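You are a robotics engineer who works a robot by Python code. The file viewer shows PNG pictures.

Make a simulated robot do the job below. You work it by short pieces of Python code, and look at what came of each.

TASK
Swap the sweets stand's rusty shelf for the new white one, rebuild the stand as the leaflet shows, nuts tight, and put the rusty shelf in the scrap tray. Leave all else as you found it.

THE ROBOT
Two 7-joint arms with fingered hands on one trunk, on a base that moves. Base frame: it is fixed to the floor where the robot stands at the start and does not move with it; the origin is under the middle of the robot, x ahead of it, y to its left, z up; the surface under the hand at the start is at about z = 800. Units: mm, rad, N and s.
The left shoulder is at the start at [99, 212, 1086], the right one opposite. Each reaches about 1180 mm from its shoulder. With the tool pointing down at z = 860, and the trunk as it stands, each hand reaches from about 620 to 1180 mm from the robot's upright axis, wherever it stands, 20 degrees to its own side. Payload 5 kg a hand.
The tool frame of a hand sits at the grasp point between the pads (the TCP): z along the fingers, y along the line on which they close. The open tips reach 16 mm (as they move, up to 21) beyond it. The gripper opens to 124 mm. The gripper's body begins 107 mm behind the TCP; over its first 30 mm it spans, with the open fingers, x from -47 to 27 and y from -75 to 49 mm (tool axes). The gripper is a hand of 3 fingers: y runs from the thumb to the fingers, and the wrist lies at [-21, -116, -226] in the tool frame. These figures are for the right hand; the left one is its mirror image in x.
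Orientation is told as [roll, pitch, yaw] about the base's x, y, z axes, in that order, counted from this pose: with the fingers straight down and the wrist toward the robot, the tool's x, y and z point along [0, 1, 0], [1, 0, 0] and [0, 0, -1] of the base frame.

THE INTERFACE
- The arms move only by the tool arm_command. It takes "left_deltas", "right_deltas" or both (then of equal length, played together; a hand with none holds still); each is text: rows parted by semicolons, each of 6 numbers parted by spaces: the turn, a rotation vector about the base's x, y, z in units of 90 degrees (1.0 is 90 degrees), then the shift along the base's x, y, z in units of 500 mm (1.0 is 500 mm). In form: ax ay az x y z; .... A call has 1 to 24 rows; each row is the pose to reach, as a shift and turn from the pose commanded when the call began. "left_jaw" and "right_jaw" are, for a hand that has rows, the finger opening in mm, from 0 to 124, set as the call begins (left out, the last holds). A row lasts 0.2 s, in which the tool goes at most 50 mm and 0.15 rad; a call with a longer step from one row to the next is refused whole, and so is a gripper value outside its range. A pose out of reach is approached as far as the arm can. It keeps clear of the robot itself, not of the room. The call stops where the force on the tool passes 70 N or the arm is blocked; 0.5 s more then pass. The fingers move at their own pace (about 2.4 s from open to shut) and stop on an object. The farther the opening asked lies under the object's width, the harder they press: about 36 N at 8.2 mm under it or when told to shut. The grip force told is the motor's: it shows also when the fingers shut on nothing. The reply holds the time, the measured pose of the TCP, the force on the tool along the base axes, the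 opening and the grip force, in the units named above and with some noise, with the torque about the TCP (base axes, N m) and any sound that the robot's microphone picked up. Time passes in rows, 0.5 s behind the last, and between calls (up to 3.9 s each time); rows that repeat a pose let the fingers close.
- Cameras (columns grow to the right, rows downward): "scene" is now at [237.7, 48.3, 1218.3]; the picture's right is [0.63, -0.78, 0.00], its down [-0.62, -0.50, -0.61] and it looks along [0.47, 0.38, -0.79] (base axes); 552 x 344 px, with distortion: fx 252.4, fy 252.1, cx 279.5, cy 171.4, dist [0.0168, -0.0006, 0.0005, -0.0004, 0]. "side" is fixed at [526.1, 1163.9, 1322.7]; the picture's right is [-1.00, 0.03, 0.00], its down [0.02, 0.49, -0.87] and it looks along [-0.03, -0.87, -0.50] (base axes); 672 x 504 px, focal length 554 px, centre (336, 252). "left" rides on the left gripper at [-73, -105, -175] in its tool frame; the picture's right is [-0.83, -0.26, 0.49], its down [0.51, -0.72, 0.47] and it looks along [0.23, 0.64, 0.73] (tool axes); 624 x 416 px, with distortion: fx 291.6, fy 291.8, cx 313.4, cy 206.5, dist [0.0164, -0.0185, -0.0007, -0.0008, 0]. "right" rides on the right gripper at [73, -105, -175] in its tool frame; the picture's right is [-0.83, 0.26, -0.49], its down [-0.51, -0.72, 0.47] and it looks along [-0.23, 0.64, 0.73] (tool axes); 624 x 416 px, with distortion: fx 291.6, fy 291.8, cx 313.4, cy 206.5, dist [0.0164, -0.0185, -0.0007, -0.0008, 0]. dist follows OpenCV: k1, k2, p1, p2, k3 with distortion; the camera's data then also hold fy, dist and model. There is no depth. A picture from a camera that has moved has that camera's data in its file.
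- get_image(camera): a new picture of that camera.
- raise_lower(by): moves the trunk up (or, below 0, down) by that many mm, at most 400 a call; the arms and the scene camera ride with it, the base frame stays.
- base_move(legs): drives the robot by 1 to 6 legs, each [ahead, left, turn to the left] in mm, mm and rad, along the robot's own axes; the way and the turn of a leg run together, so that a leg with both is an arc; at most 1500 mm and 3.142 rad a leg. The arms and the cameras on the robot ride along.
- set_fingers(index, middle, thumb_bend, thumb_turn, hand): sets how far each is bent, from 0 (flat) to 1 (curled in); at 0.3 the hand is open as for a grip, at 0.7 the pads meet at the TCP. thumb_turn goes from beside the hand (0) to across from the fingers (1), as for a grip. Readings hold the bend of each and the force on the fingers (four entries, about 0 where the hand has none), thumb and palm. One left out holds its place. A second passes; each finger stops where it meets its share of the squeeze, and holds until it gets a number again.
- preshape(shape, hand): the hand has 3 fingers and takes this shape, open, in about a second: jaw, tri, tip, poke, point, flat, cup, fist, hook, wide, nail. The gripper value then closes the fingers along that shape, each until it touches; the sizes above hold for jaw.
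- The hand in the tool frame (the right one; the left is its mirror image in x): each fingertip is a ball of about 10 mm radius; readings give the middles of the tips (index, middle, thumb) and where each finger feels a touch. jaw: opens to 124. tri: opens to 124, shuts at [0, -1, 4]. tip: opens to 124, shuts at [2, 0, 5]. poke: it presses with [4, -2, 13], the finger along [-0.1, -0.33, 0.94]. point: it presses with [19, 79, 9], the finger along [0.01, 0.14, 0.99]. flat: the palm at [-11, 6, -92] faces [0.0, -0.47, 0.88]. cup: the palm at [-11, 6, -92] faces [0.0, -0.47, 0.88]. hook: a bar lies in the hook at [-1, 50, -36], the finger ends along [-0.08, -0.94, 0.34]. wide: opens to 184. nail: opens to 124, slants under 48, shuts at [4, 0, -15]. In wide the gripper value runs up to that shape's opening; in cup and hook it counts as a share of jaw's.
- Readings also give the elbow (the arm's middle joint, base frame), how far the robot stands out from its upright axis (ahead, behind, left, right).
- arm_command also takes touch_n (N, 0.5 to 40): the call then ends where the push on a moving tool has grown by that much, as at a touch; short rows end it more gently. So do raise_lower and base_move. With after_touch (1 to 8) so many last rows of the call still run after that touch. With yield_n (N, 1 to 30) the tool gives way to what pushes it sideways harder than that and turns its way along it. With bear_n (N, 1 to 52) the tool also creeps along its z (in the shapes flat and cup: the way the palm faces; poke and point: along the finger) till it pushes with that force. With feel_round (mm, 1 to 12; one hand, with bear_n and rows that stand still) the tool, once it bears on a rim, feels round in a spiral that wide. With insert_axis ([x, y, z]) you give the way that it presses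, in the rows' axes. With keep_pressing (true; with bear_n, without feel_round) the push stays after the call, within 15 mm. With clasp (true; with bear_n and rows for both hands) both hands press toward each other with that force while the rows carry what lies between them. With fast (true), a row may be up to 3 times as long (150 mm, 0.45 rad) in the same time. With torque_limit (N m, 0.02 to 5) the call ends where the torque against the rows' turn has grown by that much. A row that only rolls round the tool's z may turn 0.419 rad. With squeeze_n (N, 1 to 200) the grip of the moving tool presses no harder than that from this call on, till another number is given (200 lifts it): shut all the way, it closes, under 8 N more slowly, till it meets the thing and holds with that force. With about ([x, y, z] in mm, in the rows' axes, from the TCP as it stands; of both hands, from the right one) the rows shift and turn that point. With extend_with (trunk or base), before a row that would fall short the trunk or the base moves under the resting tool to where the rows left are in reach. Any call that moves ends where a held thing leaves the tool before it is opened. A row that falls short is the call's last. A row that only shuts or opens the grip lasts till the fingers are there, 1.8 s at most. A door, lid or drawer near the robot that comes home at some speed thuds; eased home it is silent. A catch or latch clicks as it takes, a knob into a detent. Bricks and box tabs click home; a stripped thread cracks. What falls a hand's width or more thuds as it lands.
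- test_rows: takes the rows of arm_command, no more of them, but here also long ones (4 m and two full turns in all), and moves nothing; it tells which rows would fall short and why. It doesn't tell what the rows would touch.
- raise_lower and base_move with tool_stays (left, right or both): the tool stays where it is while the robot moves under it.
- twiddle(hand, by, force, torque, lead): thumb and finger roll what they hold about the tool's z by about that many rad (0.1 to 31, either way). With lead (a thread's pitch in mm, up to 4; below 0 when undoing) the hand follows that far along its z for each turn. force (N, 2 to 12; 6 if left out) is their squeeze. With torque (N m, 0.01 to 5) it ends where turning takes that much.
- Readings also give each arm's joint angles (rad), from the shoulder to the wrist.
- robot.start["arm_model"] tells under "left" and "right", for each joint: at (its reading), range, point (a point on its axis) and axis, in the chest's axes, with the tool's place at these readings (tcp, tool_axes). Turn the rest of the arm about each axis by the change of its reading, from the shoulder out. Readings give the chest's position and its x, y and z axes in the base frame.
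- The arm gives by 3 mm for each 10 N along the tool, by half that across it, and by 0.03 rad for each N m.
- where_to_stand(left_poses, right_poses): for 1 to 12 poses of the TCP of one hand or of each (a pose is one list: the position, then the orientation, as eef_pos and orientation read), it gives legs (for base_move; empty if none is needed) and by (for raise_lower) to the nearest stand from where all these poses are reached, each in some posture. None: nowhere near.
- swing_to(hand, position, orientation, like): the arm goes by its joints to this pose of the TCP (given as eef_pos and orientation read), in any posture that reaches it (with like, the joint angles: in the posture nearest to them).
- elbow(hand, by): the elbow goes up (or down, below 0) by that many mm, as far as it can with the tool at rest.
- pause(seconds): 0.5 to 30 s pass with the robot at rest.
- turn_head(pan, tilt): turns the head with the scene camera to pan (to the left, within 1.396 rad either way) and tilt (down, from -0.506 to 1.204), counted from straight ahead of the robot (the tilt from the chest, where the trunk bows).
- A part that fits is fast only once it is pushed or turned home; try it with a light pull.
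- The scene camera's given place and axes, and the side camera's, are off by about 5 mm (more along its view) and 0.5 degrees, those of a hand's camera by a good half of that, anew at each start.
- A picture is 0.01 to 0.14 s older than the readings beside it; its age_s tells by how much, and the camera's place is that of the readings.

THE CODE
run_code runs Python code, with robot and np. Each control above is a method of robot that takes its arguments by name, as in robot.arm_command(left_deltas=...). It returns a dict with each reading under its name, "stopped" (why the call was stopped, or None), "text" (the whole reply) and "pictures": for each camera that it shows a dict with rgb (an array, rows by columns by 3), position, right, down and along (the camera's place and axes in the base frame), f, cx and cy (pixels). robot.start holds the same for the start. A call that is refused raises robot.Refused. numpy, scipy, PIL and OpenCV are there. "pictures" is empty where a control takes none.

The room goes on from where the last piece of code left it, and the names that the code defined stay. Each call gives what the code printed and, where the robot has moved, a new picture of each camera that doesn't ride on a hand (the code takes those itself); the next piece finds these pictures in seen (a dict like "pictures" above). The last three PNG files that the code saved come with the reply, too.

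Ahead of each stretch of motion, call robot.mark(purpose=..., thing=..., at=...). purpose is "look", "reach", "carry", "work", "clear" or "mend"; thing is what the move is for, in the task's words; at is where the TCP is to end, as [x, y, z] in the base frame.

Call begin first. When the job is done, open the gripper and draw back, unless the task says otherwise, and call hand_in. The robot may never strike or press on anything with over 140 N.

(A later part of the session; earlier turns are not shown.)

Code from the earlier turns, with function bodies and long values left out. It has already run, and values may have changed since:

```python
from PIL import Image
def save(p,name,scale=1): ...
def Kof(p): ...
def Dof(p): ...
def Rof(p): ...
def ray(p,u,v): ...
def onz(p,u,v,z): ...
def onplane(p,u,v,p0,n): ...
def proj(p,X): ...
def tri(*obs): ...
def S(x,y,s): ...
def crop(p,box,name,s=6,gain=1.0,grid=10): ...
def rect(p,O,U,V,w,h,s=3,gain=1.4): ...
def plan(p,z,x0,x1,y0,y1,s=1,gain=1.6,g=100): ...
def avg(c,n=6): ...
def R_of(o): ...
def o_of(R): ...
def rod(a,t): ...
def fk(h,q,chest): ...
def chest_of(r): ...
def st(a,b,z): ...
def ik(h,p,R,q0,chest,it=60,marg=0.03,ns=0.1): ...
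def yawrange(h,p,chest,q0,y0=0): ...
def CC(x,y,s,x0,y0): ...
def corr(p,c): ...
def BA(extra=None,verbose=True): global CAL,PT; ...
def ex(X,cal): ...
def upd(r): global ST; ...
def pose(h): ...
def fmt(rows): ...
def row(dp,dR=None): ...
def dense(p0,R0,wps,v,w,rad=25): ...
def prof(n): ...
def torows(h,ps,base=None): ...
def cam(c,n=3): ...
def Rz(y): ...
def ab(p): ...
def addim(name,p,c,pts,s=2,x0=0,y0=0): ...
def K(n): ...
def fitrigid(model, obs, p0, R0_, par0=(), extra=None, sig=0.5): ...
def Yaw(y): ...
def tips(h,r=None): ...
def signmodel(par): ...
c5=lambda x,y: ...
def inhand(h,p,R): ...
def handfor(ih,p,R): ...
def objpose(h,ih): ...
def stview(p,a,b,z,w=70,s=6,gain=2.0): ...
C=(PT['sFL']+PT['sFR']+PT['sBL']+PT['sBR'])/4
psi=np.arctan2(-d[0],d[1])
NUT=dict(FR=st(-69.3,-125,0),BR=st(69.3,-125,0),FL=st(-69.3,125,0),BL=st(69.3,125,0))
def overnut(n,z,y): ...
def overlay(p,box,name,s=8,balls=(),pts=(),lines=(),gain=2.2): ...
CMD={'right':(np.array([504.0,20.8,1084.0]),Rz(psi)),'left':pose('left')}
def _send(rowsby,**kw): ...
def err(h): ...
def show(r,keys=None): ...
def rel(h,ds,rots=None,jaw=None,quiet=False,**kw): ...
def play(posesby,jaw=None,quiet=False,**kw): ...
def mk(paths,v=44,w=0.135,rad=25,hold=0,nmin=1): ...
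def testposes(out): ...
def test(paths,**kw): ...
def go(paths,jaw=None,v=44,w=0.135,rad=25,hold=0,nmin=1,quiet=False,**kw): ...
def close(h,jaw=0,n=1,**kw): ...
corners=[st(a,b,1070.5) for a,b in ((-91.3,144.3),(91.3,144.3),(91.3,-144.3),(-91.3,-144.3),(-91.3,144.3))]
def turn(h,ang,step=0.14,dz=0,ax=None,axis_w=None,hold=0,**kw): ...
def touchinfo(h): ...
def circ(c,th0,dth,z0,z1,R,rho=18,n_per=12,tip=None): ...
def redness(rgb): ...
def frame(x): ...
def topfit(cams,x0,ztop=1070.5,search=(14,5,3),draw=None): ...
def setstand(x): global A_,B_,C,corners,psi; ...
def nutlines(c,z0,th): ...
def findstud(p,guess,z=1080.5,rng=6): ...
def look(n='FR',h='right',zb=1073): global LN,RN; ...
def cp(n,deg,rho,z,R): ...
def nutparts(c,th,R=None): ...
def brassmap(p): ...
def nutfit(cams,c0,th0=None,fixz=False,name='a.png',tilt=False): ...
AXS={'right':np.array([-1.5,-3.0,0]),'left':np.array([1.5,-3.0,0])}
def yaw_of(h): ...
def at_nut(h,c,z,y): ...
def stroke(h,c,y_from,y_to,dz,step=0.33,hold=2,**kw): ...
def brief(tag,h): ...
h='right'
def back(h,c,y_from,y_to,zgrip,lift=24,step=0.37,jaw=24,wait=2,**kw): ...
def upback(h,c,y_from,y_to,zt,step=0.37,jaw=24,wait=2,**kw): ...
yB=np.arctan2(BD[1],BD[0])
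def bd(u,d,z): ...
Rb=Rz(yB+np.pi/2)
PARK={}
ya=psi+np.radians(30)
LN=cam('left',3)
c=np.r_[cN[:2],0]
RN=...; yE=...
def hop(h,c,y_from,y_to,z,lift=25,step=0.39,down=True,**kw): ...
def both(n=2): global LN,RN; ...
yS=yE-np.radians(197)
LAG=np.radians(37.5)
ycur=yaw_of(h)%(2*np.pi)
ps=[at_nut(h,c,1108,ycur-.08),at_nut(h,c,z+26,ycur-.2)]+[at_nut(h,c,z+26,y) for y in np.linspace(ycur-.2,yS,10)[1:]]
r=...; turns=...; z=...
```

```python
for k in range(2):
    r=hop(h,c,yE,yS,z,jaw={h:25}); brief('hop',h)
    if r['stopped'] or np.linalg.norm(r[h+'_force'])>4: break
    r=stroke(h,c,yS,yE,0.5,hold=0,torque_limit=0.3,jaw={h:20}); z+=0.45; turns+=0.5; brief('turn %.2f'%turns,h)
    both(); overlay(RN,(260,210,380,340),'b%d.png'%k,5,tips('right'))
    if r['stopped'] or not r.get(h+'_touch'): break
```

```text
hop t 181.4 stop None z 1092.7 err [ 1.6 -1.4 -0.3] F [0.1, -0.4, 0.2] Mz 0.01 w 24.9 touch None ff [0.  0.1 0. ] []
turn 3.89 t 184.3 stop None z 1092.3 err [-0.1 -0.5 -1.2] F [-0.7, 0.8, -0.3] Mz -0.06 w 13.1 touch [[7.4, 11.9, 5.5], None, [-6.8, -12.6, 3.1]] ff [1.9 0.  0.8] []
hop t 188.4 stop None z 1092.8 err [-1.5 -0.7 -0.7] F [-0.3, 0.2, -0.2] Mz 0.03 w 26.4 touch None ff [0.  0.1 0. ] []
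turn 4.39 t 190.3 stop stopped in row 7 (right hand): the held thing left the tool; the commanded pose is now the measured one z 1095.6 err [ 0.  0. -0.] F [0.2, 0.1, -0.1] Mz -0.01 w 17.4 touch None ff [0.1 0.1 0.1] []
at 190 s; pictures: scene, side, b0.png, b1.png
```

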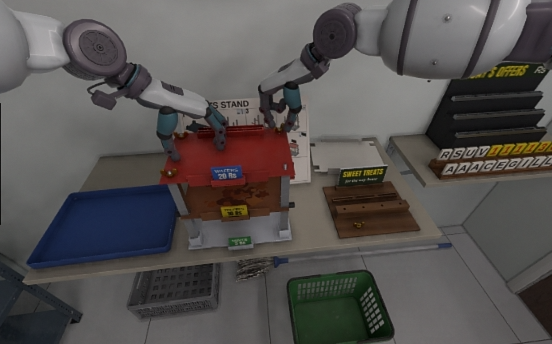

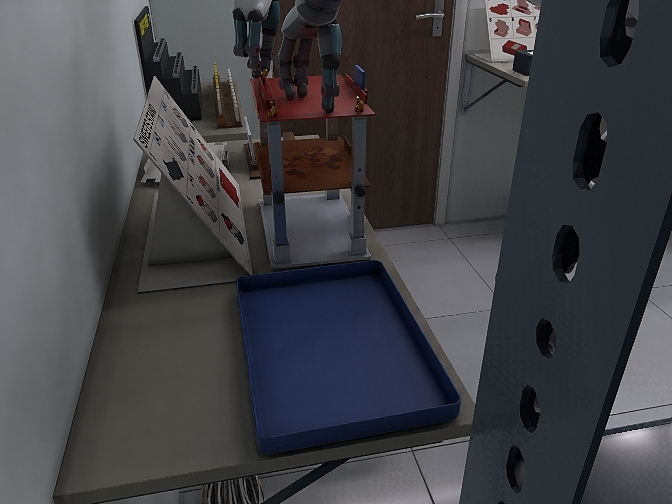

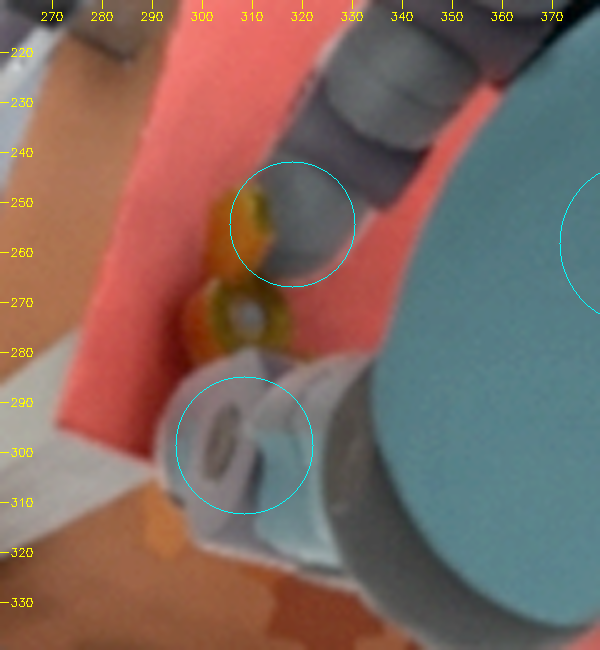

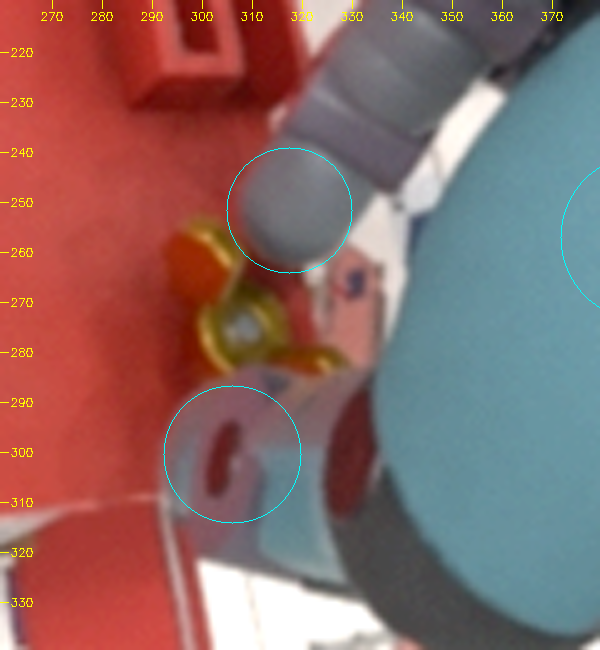

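```python
ycur=yaw_of(h); print(np.degrees(ycur-psi)); y2=ycur+np.radians(62)
r=play({h:[at_nut(h,c,1103,ycur),at_nut(h,c,1113,ycur),at_nut(h,c,1117,ycur+.12)]+[at_nut(h,c,1117,y) for y in np.linspace(ycur+.12,y2,5)[1:]]+[at_nut(h,c,1113,y2)]*2},jaw={h:50},quiet=True); brief('up',h)
cN,th=nutfit(both(3),np.r_[c[:2],1074],name='a.png')
cN2,th2=nutfit([RN],np.r_[c[:2],1074.3],th,fixz=True,name='b.png')
p,R=pose(h); print('nut in tool',(R.T@(cN-p)).round(1),(R.T@(cN2-p)).round(1),np.degrees(th2-yaw_of(h)),r['right_fingertips'])
```

```text
58.28207868069053
up t 192.8 stop None z 1111.6 err [ 1.   0.5 -1.4] F [-1.6, -0.4, 0.4] Mz 0.05 w 44.7 touch None ff [0.1 0.  0. ] []
nut [ 627.6   65.6 1035. ] ab [  71.8 -100.8 1035. ] wing deg rel stand 135.9 score -3.09 
nut [ 628.    42.2 1074.3] ab [  68.6 -124.  1074.3] wing deg rel stand 129.3 score -4.13 
nut in tool [-11.4  20.6  76.6] [ 3.   2.2 37.3] 9.04333189572258 [[0.9, 33.9, 6.2], [-13.3, -4.0, -55.3], [-0.1, -35.2, 4.1]]
at 193 s; pictures: scene, side, a.png, b.png
```

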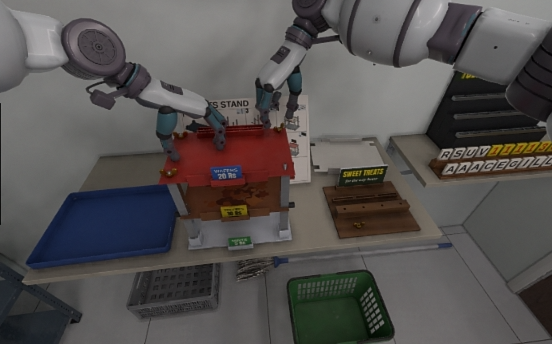

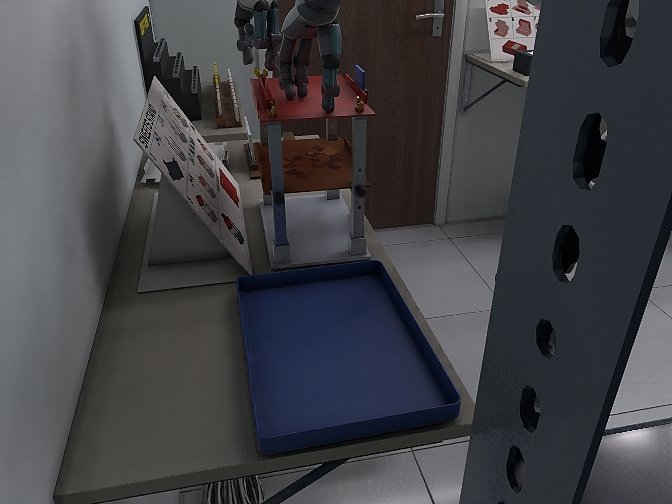

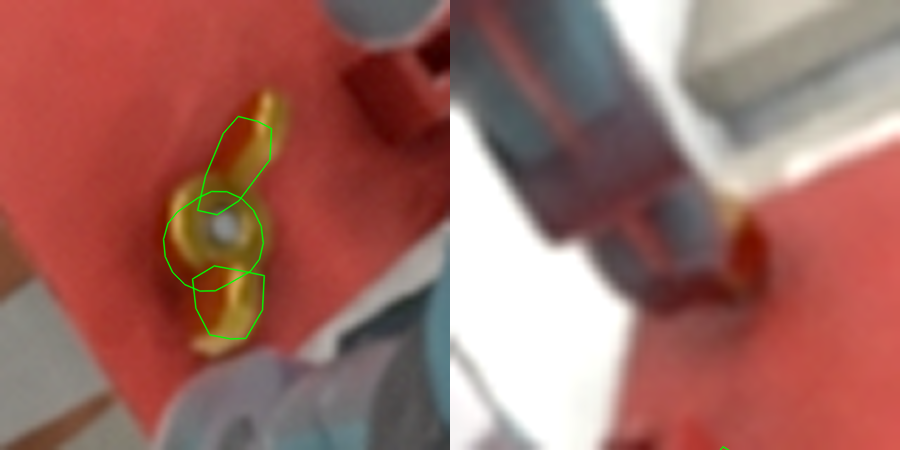

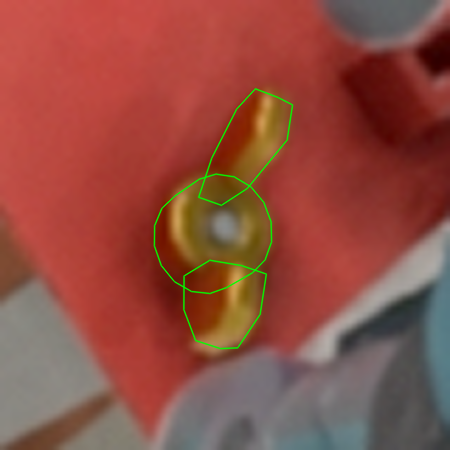

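```python
AXG={'right':np.array([1.2,-0.5,0]),'left':np.array([-1.2,-0.5,0])}
def at_g(h,c,z,y): R=Rz(y); return np.r_[c[:2],z]-R@AXG[h],R
def near(y,ref,per=np.pi): return ref+(y-ref+per/2)%per-per/2
y2=near(th2,y2)-np.radians(4); c=cN2
r=play({h:[at_g(h,c,z_,y2) for z_ in (1110,1103,1097,1092.5,1091.5)]},jaw={h:46},quiet=True); brief('down',h)
r=rel(h,[np.zeros(3)]*2,jaw=30,squeeze_n=12,quiet=True); brief('close',h); print(r['right_fingertips'],r['right_finger_force'])
robot.mark(purpose='carry',thing='back right wing nut',at=list(bd(160,30,825)))
r=rel(h,[[0,0,z_] for z_ in (2,5,9,15,22,28)],touch_n=6,quiet=True); brief('lift',h); print(r['right_fingertips'],r['right_finger_force'])
RN=cam('right',3); overlay(RN,(260,210,380,340),'b.png',6,tips('right'))
```

```text
down t 193.9 stop None z 1092.1 err [0.4 0.1 0.6] F [0.8, 0.7, -0.1] Mz 0.01 w 43.3 touch None ff [0.1 0.  0. ] []
close t 195.2 stop None z 1092.3 err [0.3 0.4 0.8] F [0.0, -0.09, 0.16] Mz -0.01 w 31.8 touch [[0.4, 15.6, 5.1], None, [-0.6, -20.2, 3.4]] ff [6.7 0.  6.6] []
[[2.3, 23.5, 5.3], [-11.5, -5.3, -64.4], [0.1, -29.3, 2.9]] 7.8
lift t 197.0 stop None z 1120.0 err [0.1 1.2 0.5] F [0.6, 0.5, -0.6] Mz 0.05 w 28.4 touch [[1.4, 17.0, 5.4], None, [1.0, -18.8, 3.3]] ff [2.2 0.  2.2] []
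[[2.3, 23.5, 5.3], [-12.2, -3.7, -68.5], [-0.4, -28.2, 3.8]] 5.1
at 197 s; pictures: scene, side, b.png
```

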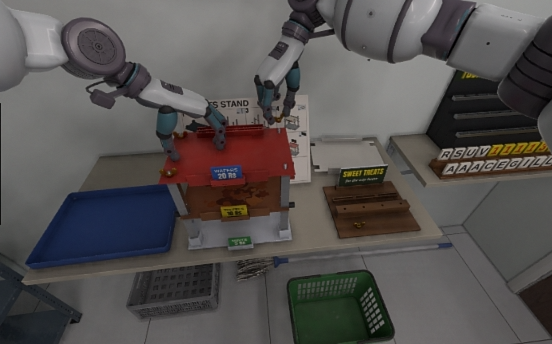

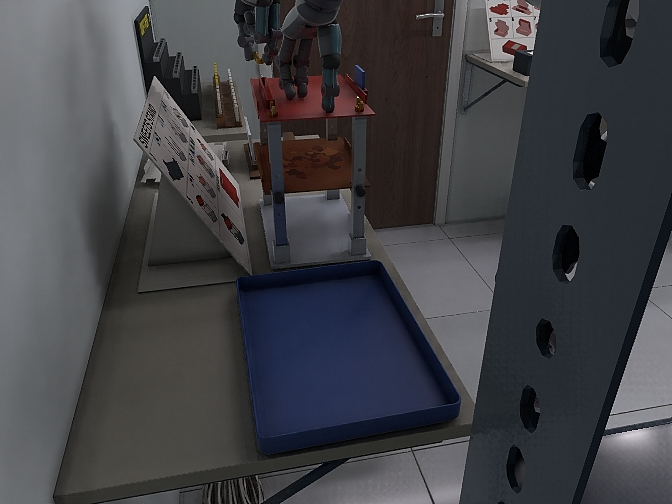

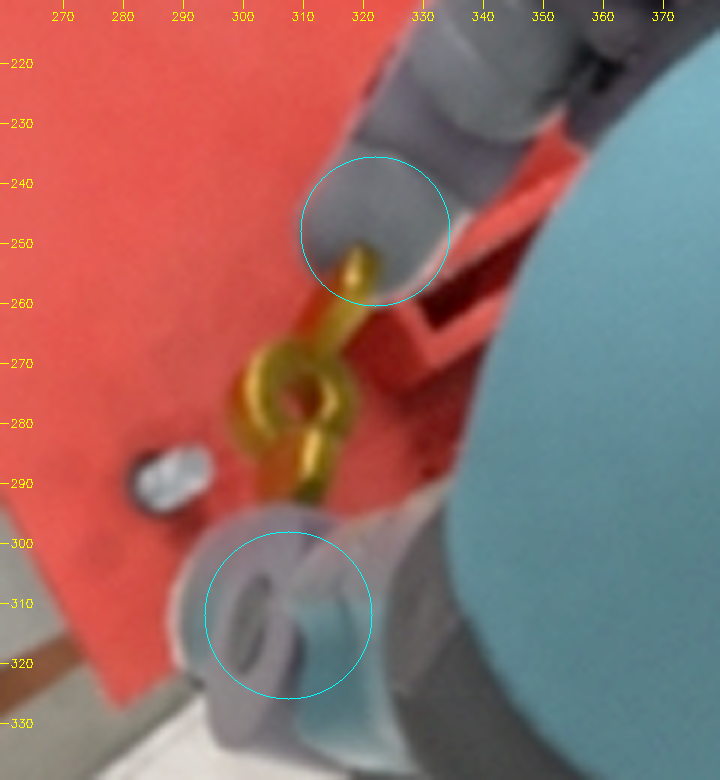

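```python
path={h:[([622,-60,1130],None),(bd(140,35,1010),Rb),(bd(160,30,840),Rb)]}
test(path)
r=go(path,rad=40); touchinfo(h)
r=rel(h,[[0,0,-z] for z in (4,8,11,13,15,17,19,21)],touch_n=2,quiet=True); brief('down',h)
RN=cam('right',3); overlay(RN,(260,210,380,340),'a.png',5,tips('right'))
```

```text
['every row is in reach']
t 200.3 stopped: None
right pos [542.9, -294.9, 842.5] ori [0.0, 0.003, 1.751] err [ 0.6 -0.4  2.5] [-0.003 -0.001  0.006] F [-0.1, -0.2, 0.5] M [0.01, 0.0, 0.01] w 25.9 gf 1.0 q [1.737, 1.272, -1.74, 1.663, 2.159, -1.004, -1.461]
[[2.1, 23.3, 5.6], [-11.8, -3.5, -58.2], [0.4, -29.1, 4.4]] [[1.0, 17.4, 5.7], None, [0.7, -18.6, 3.8]] [1.5, 0.1, 0.0, 0.0, 1.4, 0.0]
down t 202.2 stop stopped in row 7 (right hand): the force on the tool changed by as much as was asked; the commanded pose now lies on the row's line, as far along as the tool got z 824.6 err [ 0.1 -0.1  0.2] F [0.4, -0.4, 0.8] Mz 0.01 w 25.8 touch [[1.9, 18.3, 8.0], None, [0.1, -19.7, 3.6]] ff [1.8 0.  1.6] []
at 202 s; pictures: scene, side, a.png
```

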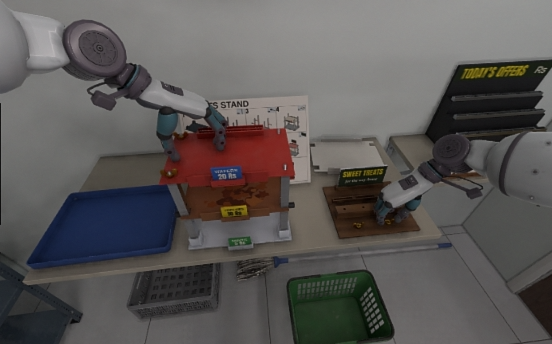

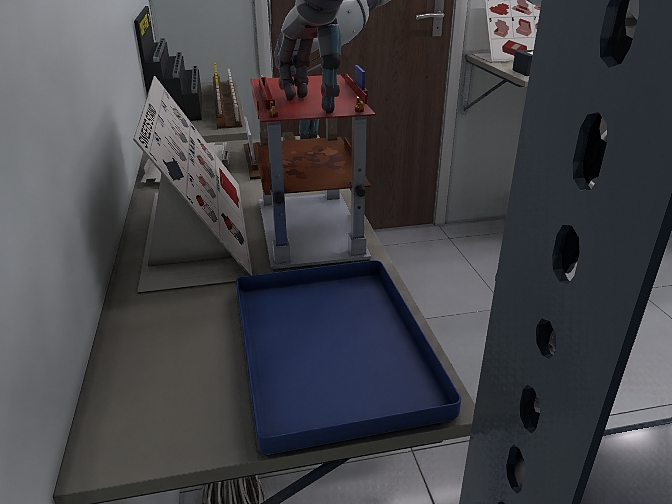

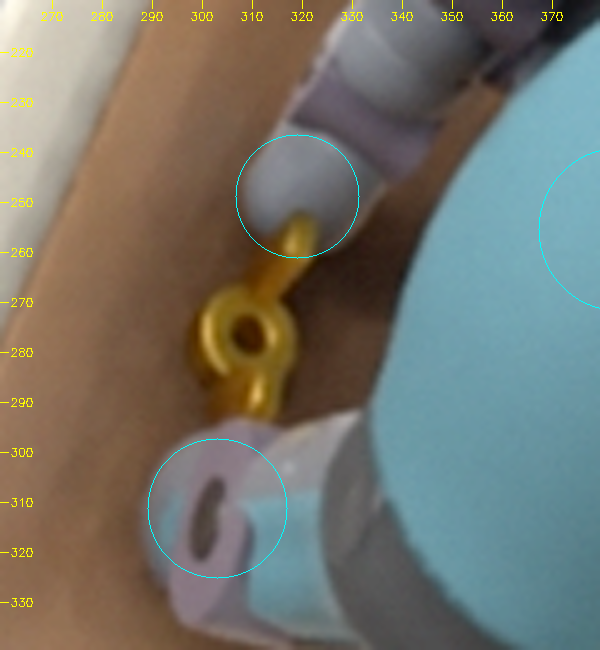

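```python
robot.mark(purpose='clear',thing='back right wing nut',at=list(bd(160,30,860)))
r=rel(h,[[0,0,0.5]]*2+[[0,0,8],[0,0,22]],jaw=50,quiet=True)
RN=cam('right',3); PARK['BR']=nutfit([RN],bd(160,30,807.3),yB+np.pi/2,fixz=True,name='b.png')
LN=cam('left',3); x=topfit([LN],[C[0],C[1],psi]); setstand(x)
for n,(a,b) in dict(FL=(-69.3,125),BL=(69.3,125)).items():
    q,sc=findstud(LN,st(a,b,0)); print(n,ab(q),sc); NUT[n]=q
CMD['left']=(pose('left')[0]-[0,0,7.2],pose('left')[1])
robot.mark(purpose='reach',thing="the stand's top, to hold it down",at=list(st(0,-72,1087)))
yr=psi+1.2; p0=CMD['right'][0]; pl=CMD['left'][0]
paths={'right':[(p0+[0,10,120],None),(st(0,-250,1120),Rz(yr)),(st(0,-130,1135),Rz(yr))],'left':[(pl+[0,0,35],None),(st(-40,135,1135),Rz(psi-1.7))]}
test(paths)
r=go(paths,jaw={'right':80},rad=35)
r=upd(robot.preshape(shape='tip',hand='left')); show(r,['left'])
```

```text
nut [ 543.  -294.8  807.3] ab [ -67.  -444.   807.3] wing deg rel stand 97.0 score -4.71 
top fit [537.4 154.8] 8.61 n 71 med res 0.46 sd [0.18 0.16 0.08]
FL [-69.9 124.3   0. ] 1.18
BL [ 68.3 125.1   0. ] 0.81
['every row is in reach']
t 207.5 stopped: None
left pos [477.6, 283.8, 1128.5] ori [0.0, 0.005, -1.551] err [-0.   1.5 -6.5] [ 0.005  0.    -0.001] F [0.1, -0.2, 0.0] M [0.04, -0.04, 0.02] w 79.8 gf 0.1 q [-0.707, 2.246, 1.079, 1.778, 2.421, -1.082, -1.161]
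right pos [560.3, 25.8, 1133.7] ori [-0.002, 0.001, 1.346] err [ 3.4 -0.4 -1.3] [-0.001 -0.002 -0.004] F [-0.1, 0.0, 0.2] M [0.03, 0.01, -0.01] w 79.0 gf 0.0 q [2.14, 0.904, -1.637, 1.908, 1.798, -0.965, -0.171]
t 208.4 stopped: None
left pos [477.2, 283.9, 1128.7] ori [-0.002, 0.005, -1.551] err [-0.4  1.6 -6.3] [ 0.005  0.002 -0.001] F [-0.2, -0.9, 0.0] M [0.01, 0.02, -0.01] w 121.7 gf 0.1 q [-0.707, 2.246, 1.079, 1.778, 2.421, -1.082, -1.159]
at 208 s; pictures: scene, side, b.png
```

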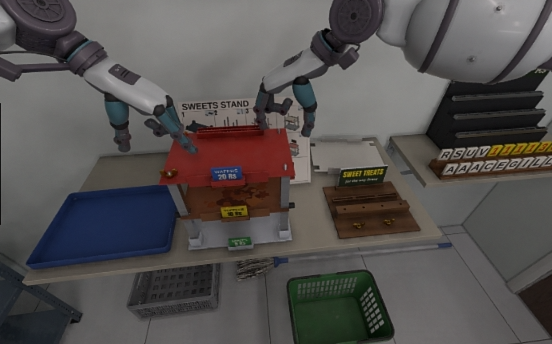

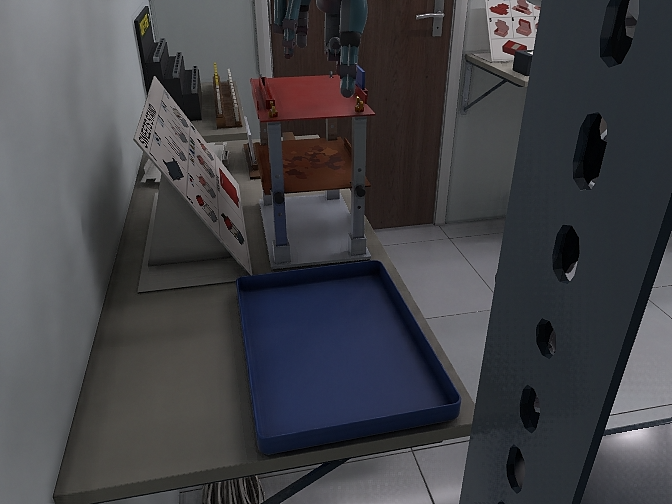

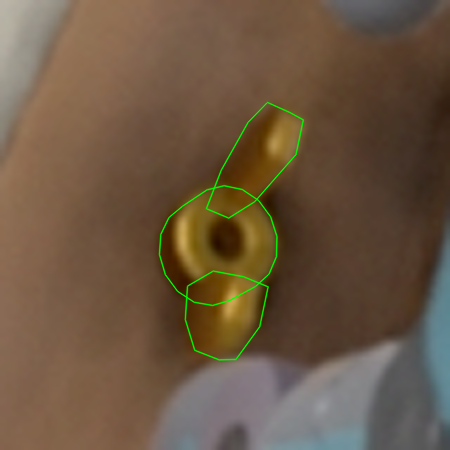

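```python
CMD['left']=pose('left'); CMD['right']=(CMD['right'][0]+[1.5,0,0],CMD['right'][1])
h='left'; AXS[h]=np.array([-1.5,1.0,0]); c=NUT['FL']; ya=psi+np.radians(-152)
paths={'right':[(st(0,-72,1125),Rz(yr)),(st(0,-72,1095),Rz(yr))],'left':[at_nut(h,c,1120,ya),at_nut(h,c,1114,ya)]}
test(paths)
r=go(paths,jaw={'left':22},rad=10)
robot.mark(purpose='work',thing="the stand's top, held down",at=list(st(0,-72,1086)))
r=rel('right',[[0,0,-4],[0,0,-7]]+[[0,0,-7]]*4,bear_n=20,keep_pressing=True); touchinfo('right'); show(r,['left']); touchinfo('left')
both(3); x=topfit([LN,RN],[C[0],C[1],psi]); topfit([LN],x); topfit([RN],x); setstand(x)
for p in (LN,RN):
    q,sc=findstud(p,st(-69.3,125,0)); print(ab(q),sc,(pose(h)[1].T@(q-pose(h)[0])).round(1))
overlay(LN,(250,210,380,340),'a.png',6,tips('left')); overlay(RN,(0,0,624,416),'b.png',2,lines=[corners],gain=1.5)
testposes({h:[at_nut(h,c,1090,psi+np.radians(y)) for y in list(np.linspace(-152,22,10))+list(np.linspace(22,-175,10))]})
```

```text
['every row is in reach']
t 211.4 stopped: None
left pos [450.9, 264.8, 1114.7] ori [0.002, 0.001, -2.5] err [-0.5 -1.8  0.7] [-0.001 -0.002  0.003] F [0.2, -1.1, 0.4] M [-0.01, 0.01, 0.03] w 22.1 gf 0.1 q [-0.826, 2.424, 1.187, 1.662, 2.442, -1.588, -1.88]
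right pos [546.5, 84.3, 1094.4] ori [-0.002, -0.001, 1.346] err [-1.7  0.7 -0.6] [ 0.001 -0.002 -0.004] F [0.3, -0.2, 0.0] M [-0.01, -0.01, -0.02] w 79.0 gf 0.0 q [2.11, 0.805, -1.681, 1.916, 1.691, -0.885, -0.051]
t 213.1 stopped: None
right pos [546.9, 85.5, 1086.2] ori [-0.003, -0.004, 1.346] err [ 0.  -0.1  5.5] [0. 0. 0.] F [0.3, -0.7, 18.4] M [-0.31, 0.15, 0.0] w 77.9 gf 0.0 q [2.091, 0.803, -1.677, 1.915, 1.677, -0.878, -0.051]
[[0.2, 48.6, 5.3], [-11.7, -3.7, -57.0], [-0.3, -51.5, 2.9]] [[3.2, 54.1, 15.1], None, [4.2, -57.5, 14.9]] [6.7, 0.0, 0.0, 0.0, 12.2, 0.0]
t 213.1 stopped: None
left pos [451.1, 267.3, 1115.9] ori [0.002, 0.002, -2.5] err [-0.3  0.7  1.9] [-0.    -0.003  0.003] F [0.5, 0.3, 0.2] M [0.0, -0.02, -0.03] w 21.8 gf 0.1 q [-0.827, 2.424, 1.187, 1.662, 2.442, -1.588, -1.88]
[[-2.6, 21.2, 5.2], [11.5, -3.5, -57.3], [0.4, -21.4, 4.4]] None [0.0, 0.0, 0.0, 0.0, 0.0, 0.1]
top fit [537.6 154.1] 8.71 n 82 med res 0.51 sd [0.2  0.16 0.09]
top fit [541.1 154.7] 9.23 n 25 med res 0.17 sd [0.86 0.48 0.42]
top fit [537.4 154.2] 8.74 n 54 med res 0.32 sd [0.17 0.2  0.08]
[-67.6 124.5   0. ] 0.53 [  -1.5    1.8 1115.9]
[-71.  123.7   0. ] 0.69 [  -2.4    5.1 1115.9]
['every row is in reach']
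at 213 s; pictures: scene, side, a.png, b.png
```

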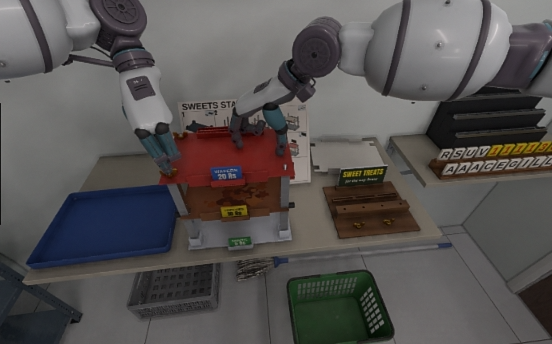

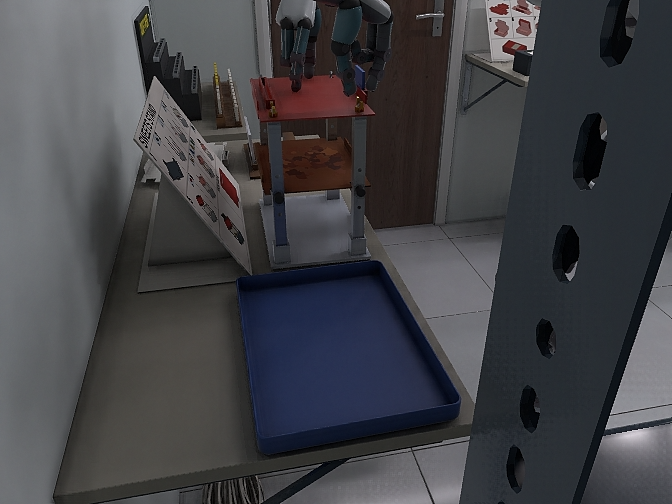

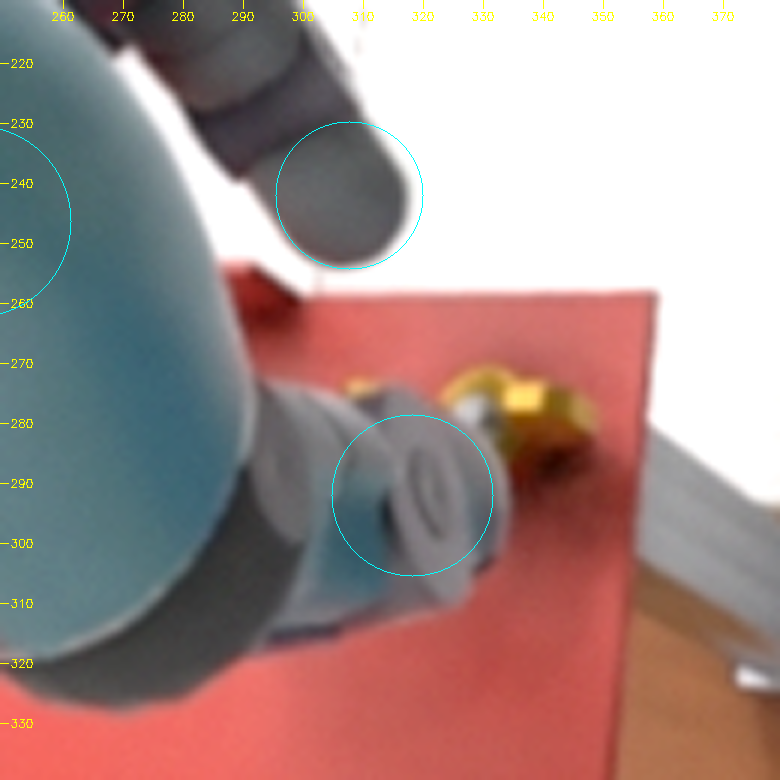

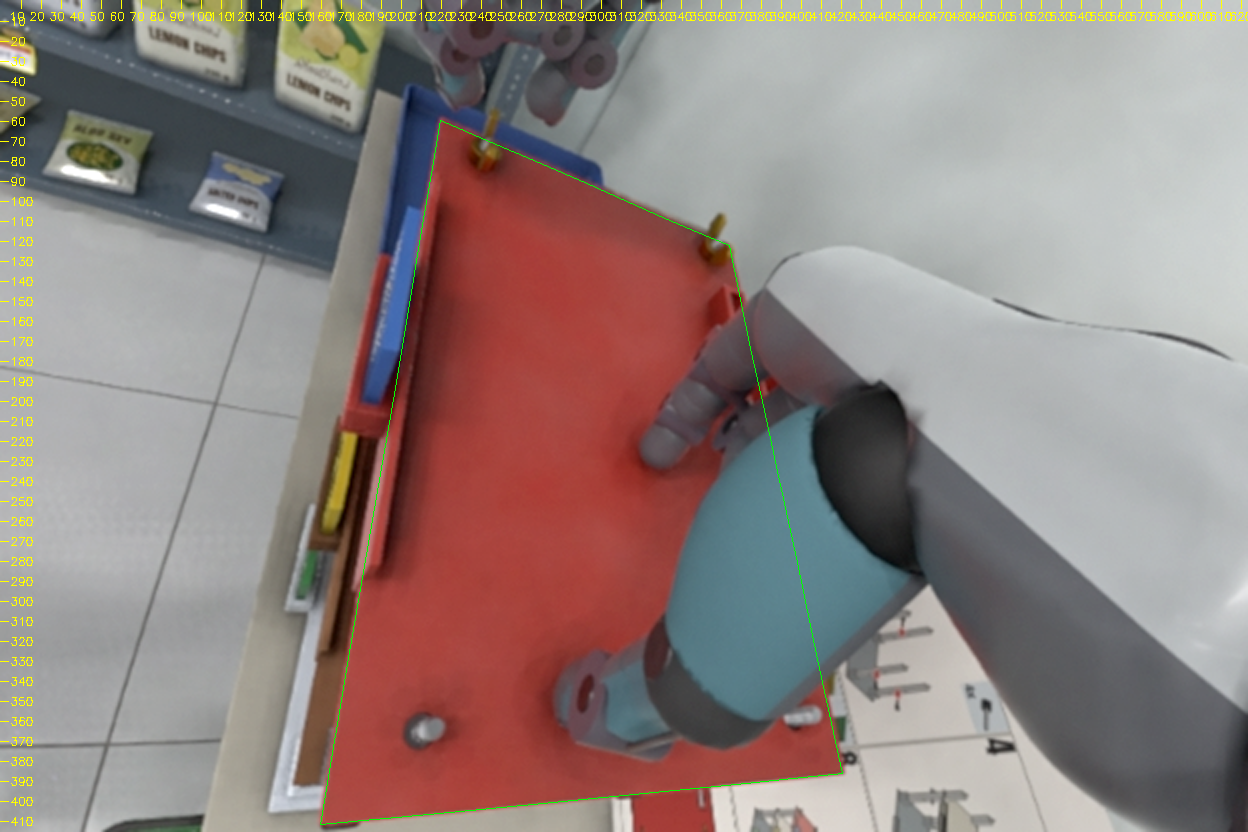

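```python
D=np.radians
def unscrew_first(h,c,ya,yE,z=1089.5):
    r=play({h:[at_nut(h,c,z_,ya) for z_ in (1108,1102,1097,1093,z+.5,z)]},touch_n=4,quiet=True); brief('down',h)
    if r['stopped']: return r
    r=stroke(h,c,ya,ya+0.9,0,step=0.16,hold=0,torque_limit=0.35); brief('break',h)
    if r['stopped']: return r
    r=stroke(h,c,ya+0.9,yE,0.3,hold=0,torque_limit=0.3); brief('turn',h); return r
def unscrew_more(h,c,yS,yE,z,n):
    for k in range(n):
        r=hop(h,c,yE,yS,z,jaw={h:26})
        if r['stopped'] or np.linalg.norm(r[h+'_force'])>4: brief('hop',h); return None
        r=stroke(h,c,yS,yE,0.5,hold=0,torque_limit=0.3,jaw={h:21}); z+=0.5; brief('turn %d'%k,h)
        if r['stopped'] or not r.get(h+'_touch'): return None
    return z
c=st(-69.5,124.3,0); NUT['FL']=c; yE=psi+D(22); yS=yE-D(197)
robot.mark(purpose='work',thing='front left wing nut',at=list(c+[0,0,1090]))
r=unscrew_first(h,c,ya,yE)
LN=cam('left',2); overlay(LN,(250,210,380,340),'a.png',5,tips('left'))
if not r['stopped']: z=unscrew_more(h,c,yS,yE,1090,3)
both(); overlay(LN,(250,210,380,340),'b.png',5,tips('left')); topfit([RN],[C[0],C[1],psi])
```

```text
down t 215.6 stop None z 1089.8 err [0.6 0.5 0.3] F [0.0, 0.5, 0.4] Mz -0.03 w 21.8 touch None ff [0.  0.  0.1] []
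break t 217.5 stop None z 1088.6 err [ 1.3 -0.2 -0.9] F [1.0, 0.1, 0.6] Mz -0.04 w 24.6 touch [[6.2, 17.1, 4.5], None, [-7.1, -16.5, 2.6]] ff [0.8 0.1 1.3] []
turn t 220.1 stop None z 1089.6 err [ 0.2  0.  -0.2] F [1.0, -1.1, -0.1] Mz -0.04 w 19.1 touch [[3.6, 15.4, 5.1], None, [-7.5, -14.2, 2.8]] ff [2.  0.1 0.5] []
turn 0 t 227.2 stop None z 1091.8 err [-0.2 -1.1  1.3] F [2.0, -2.1, 0.1] Mz -0.08 w 15.5 touch [[4.4, 11.9, 4.2], None, [-8.1, -12.5, 3.1]] ff [2.8 0.1 0.4] []
turn 1 t 234.1 stop None z 1093.6 err [ 1.5 -0.8  2.6] F [1.7, -1.7, -0.7] Mz -0.05 w 14.8 touch [[2.7, 11.5, 5.3], None, [-7.6, -11.6, 2.6]] ff [2.6 0.  0.7] []
turn 2 t 241.4 stop None z 1092.3 err [ 0.5 -1.2  0.8] F [2.8, -1.3, -0.7] Mz 0.0 w 14.7 touch [[3.5, 12.1, 4.9], None, None] ff [3.1 0.1 0.2] []
top fit [538.7 154.9] 8.73 n 51 med res 0.29 sd [0.2  0.19 0.09]
at 241 s; pictures: scene, side, a.png, b.png
```

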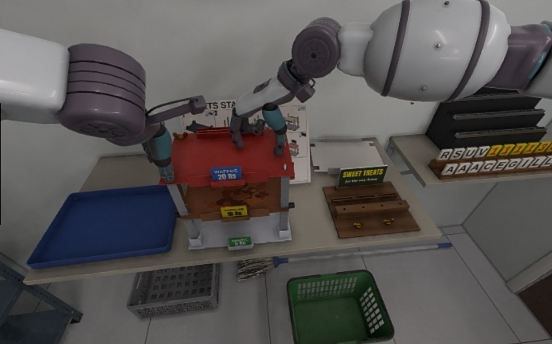

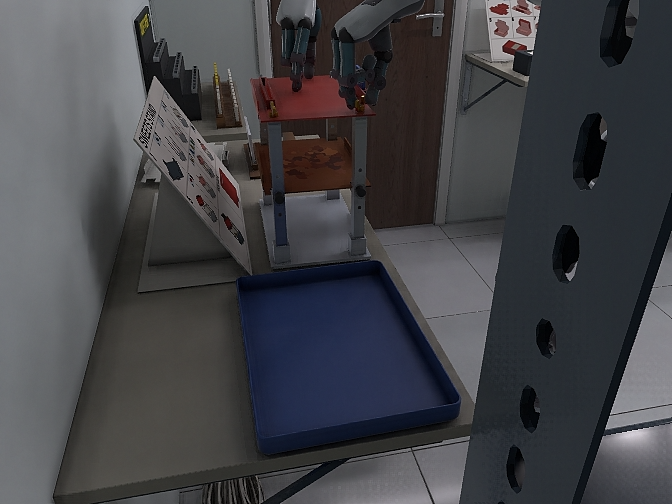

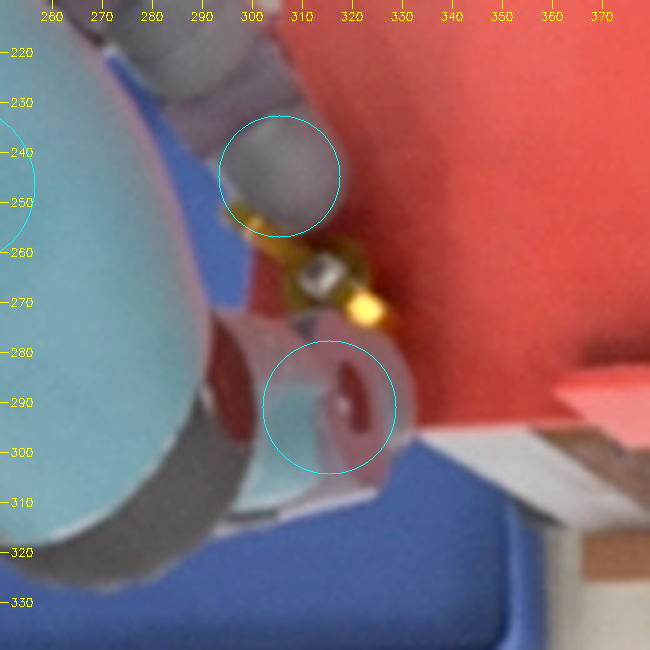

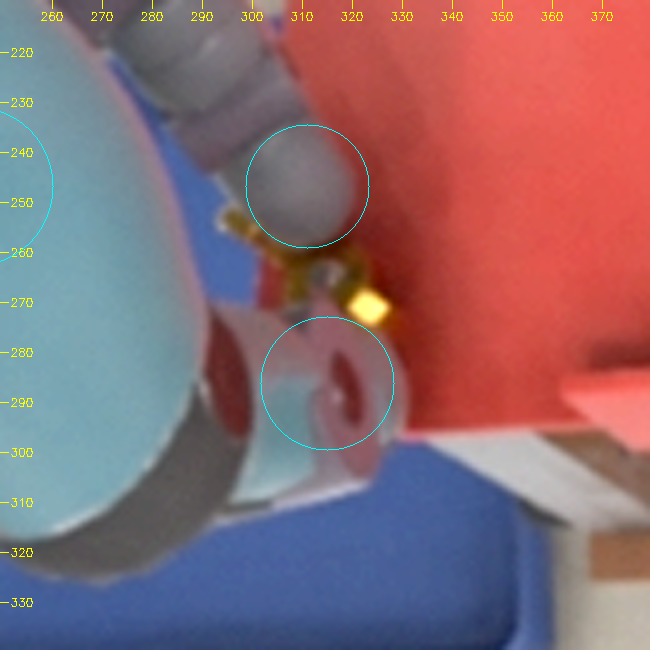

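```python
c=c+[0.8,-0.5,0]
z=unscrew_more(h,c,yS,yE,z,4)
if z:
    r=hop(h,c,yE,yS,z,jaw={h:26}); brief('hop',h)
    r=stroke(h,c,yS,yS+D(95),0.2,step=0.25,hold=0,torque_limit=0.3,jaw={h:21}); brief('last',h)
both(); overlay(LN,(250,210,380,340),'b.png',5,tips('left')); print(np.degrees(yaw_of(h)-psi))
```

```text
turn 0 t 248.4 stop None z 1093.2 err [ 0.3 -0.7  1.2] F [0.0, -0.7, -0.7] Mz -0.06 w 17.7 touch [[4.2, 13.9, 5.2], None, [-7.9, -12.3, 3.3]] ff [1.4 0.  0.9] []
turn 1 t 255.4 stop None z 1093.2 err [ 0.5 -1.4  0.7] F [-0.4, -0.7, -0.9] Mz -0.03 w 12.6 touch [[3.1, 12.1, 5.1], None, [-7.5, -10.7, 4.1]] ff [1.4 0.  1.2] []
turn 2 t 262.7 stop None z 1095.3 err [ 0.3 -1.1  2.3] F [1.5, -0.8, -0.3] Mz -0.03 w 11.9 touch [[4.2, 13.8, 6.0], None, [-8.6, -11.6, 3.8]] ff [2.2 0.1 0.6] []
turn 3 t 269.7 stop None z 1095.0 err [-0.3 -0.6  1.5] F [0.8, -1.0, 3.3] Mz 0.0 w 16.2 touch [[0.3, 9.9, 9.4], None, None] ff [3.8 0.  0.1] []
hop t 273.6 stop None z 1094.6 err [0.6 0.8 1.1] F [0.1, -0.4, 0.3] Mz 0.02 w 25.4 touch None ff [0. 0. 0.] []
last t 275.6 stop None z 1095.4 err [1.3 0.4 1.7] F [-0.2, -0.6, -0.4] Mz -0.03 w 19.2 touch None ff [0. 0. 0.] []
-80.00000000000003
at 276 s; pictures: scene, side, b.png
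```

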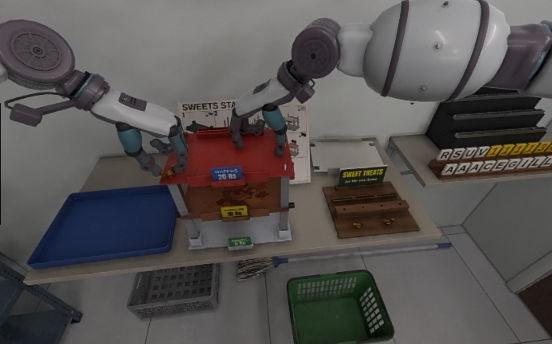

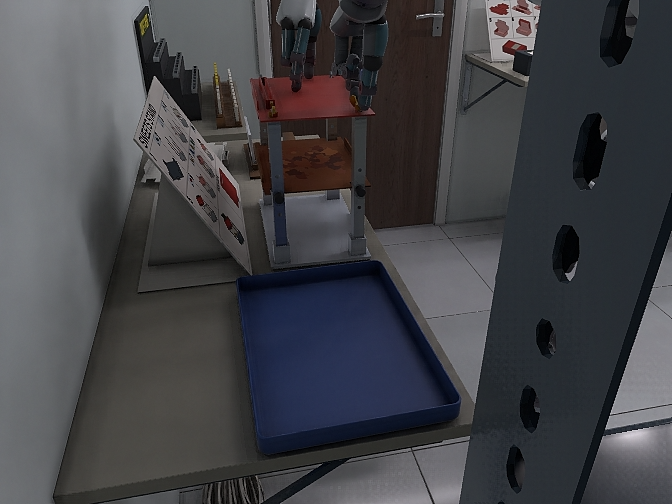

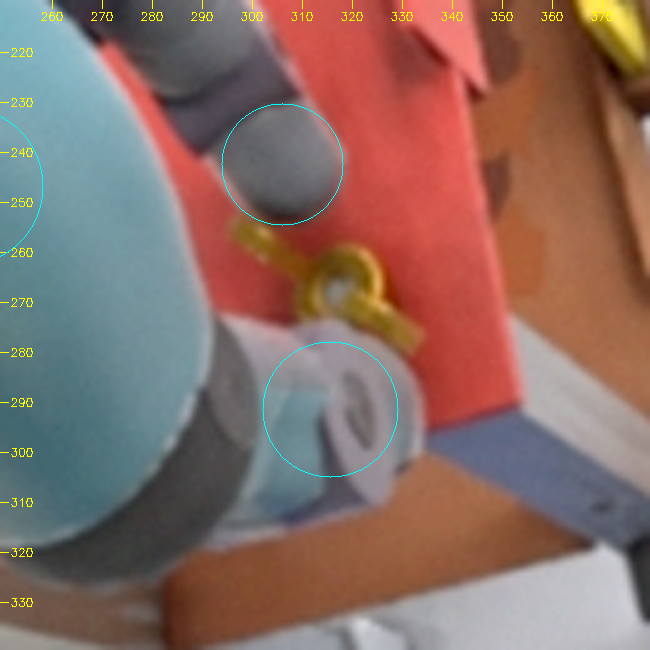

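```python
def lineup(h,c,lag=50):
    ycur=near(yaw_of(h),(psi+1.4) if h=='right' else (psi-1.4),2*np.pi); y2=ycur+D(lag)
    r=play({h:[at_nut(h,c,1103,ycur),at_nut(h,c,1113,ycur),at_nut(h,c,1116,ycur+.12)]+[at_nut(h,c,1116,y) for y in np.linspace(ycur+.12,y2,4)[1:]]+[at_nut(h,c,1113,y2)]*2},jaw={h:50},quiet=True); brief('up',h)
    p=cam(h,3); cN,th=nutfit([p],np.r_[c[:2],1074.3],y2,fixz=True,name='a.png')
    p,R=pose(h); print('nut in tool',(R.T@(cN-p)).round(1),np.degrees(near(th,y2)-y2),r[h+'_fingertips'])
    return cN,near(th,y2)
cN,th=lineup(h,c)
print('table BL',tri((K('R4'),*S(62,141,2)),(K('R5'),*S(54,94,2)),(K('sd'),*S(107,991,2)),(K('L3'),*S(604,398,2))))
sdK=K('sd'); s3K=K('s3')
a=plan(sdK,801.5,550,950,300,800,2,1.7,g=50); b=plan(K('L3'),801.5,550,950,300,800,1.2,1.7,g=50)
Image.fromarray(a).save('b.png')
print('tray corners',tri((sdK,*S(476,553,2)),(K('L3'),*S(843,390,2)),(K('L2'),*S(803,572,2)),(K('L0'),*S(740,507,2))),tri((sdK,*S(516,872,2)),(K('L3'),*S(624,510,2)),(K('L2'),*S(575,738,2)),(K('L0'),*S(459,725,2))),tri((sdK,*S(760,522,2)),(K('L3'),*S(958,555,2)),(K('L2'),*S(970,793,2)),(K('L0'),*S(953,785,2))))
```

```text
up t 277.6 stop None z 1113.0 err [ 0.2 -0.2  0. ] F [0.4, -0.2, -0.1] Mz 0.03 w 48.3 touch None ff [0.1 0.  0. ] []
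nut [ 452.3  265.8 1074.3] ab [ -67.4  123.3 1074.3] wing deg rel stand 137.1 score -3.67 
nut in tool [-1.   1.9 38.7] -12.938166429037219 [[0.0, 33.8, 4.9], [12.5, -4.4, -56.9], [0.5, -35.5, 4.2]]
table BL (array([819.2, 759.8, 798.1]), [4.0, 4.3, 6.5, 12.6])
tray corners (array([656.7, 384.7, 830.5]), [1.3, 0.4, 3.1, 1.7]) (array([595.6, 719.4, 827.4]), [0.6, 2.0, 0.4, 2.3]) (array([421.2, 338.7, 827.9]), [3.5, 1.7, 1.7, 3.4])
at 278 s; pictures: scene, side, a.png, b.png
```

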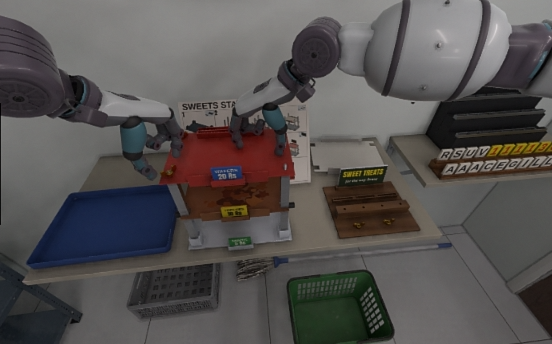

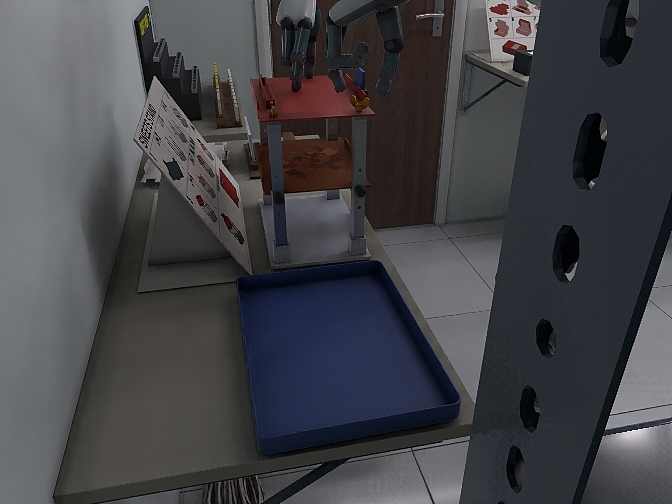

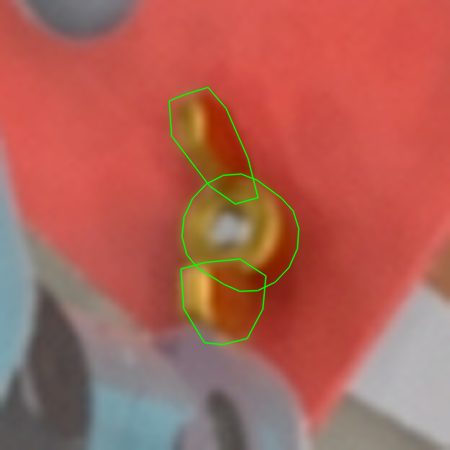

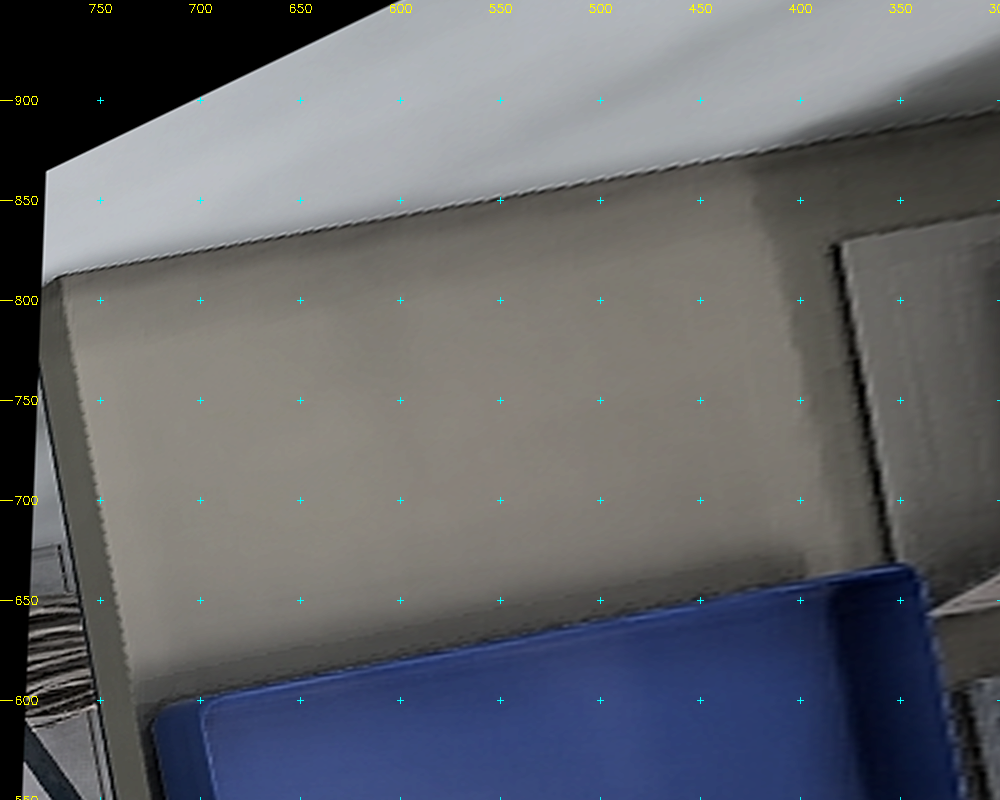

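```python
yT=D(9.95); TN=np.array([np.cos(yT),np.sin(yT),0]); TT=np.array([-np.sin(yT),np.cos(yT),0])
def tb(n,t,z): return n*TN+t*TT+np.array([0,0,z])
def takenut(h,cN,th,zg=1091.5):
    y2=th+D(-4 if h=='right' else 3)
    r=play({h:[at_g(h,cN,zg+d,y2) for d in (18,11,5,1,0)]},jaw={h:46},quiet=True); brief('down',h)
    r=rel(h,[np.zeros(3)]*2,jaw=28.5,squeeze_n=12,quiet=True); brief('close',h); print(r[h+'_fingertips'],r[h+'_finger_force'])
    r=rel(h,[[0,0,z_] for z_ in (2,5,9,15,22,28)],touch_n=6,quiet=True); brief('lift',h)
    p=cam(h,3); overlay(p,(255,210,375,340),'b.png',6,tips(h)); return r
robot.mark(purpose='carry',thing='front left wing nut',at=list(tb(765,578,819)))
r=takenut(h,cN,th)
for yy in (10,-20,-45):
  for n_ in (765,845):
    print(yy,n_); test({h:[([480,380,1125],None),(tb(n_-20,560,960),Rz(D(yy))),(tb(n_,578,818),Rz(D(yy)))]})
```

```text
Traceback (most recent call last):
  File "code70", line 11, in <module>
    r=takenut(h,cN,th)
  File "code70", line 6, in takenut
    r=play({h:[at_g(h,cN,zg+d,y2) for d in (18,11,5,1,0)]},jaw={h:46},quiet=True); brief('down',h)
  File "code27", line 34, in play
    r=_send({h:torows(h,ps[c*m:(c+1)*m],CMD[h]) for h,ps in posesby.items()},**a)
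  File "code27", line 5, in _send
    r=upd(robot.arm_command(**a,**kw))
          ~~~~~~~~~~~~~~~~~^^^^^^^^^^
Refused: row 1 steps farther than a row can; nothing moved
at 278 s; pictures: scene, side
```

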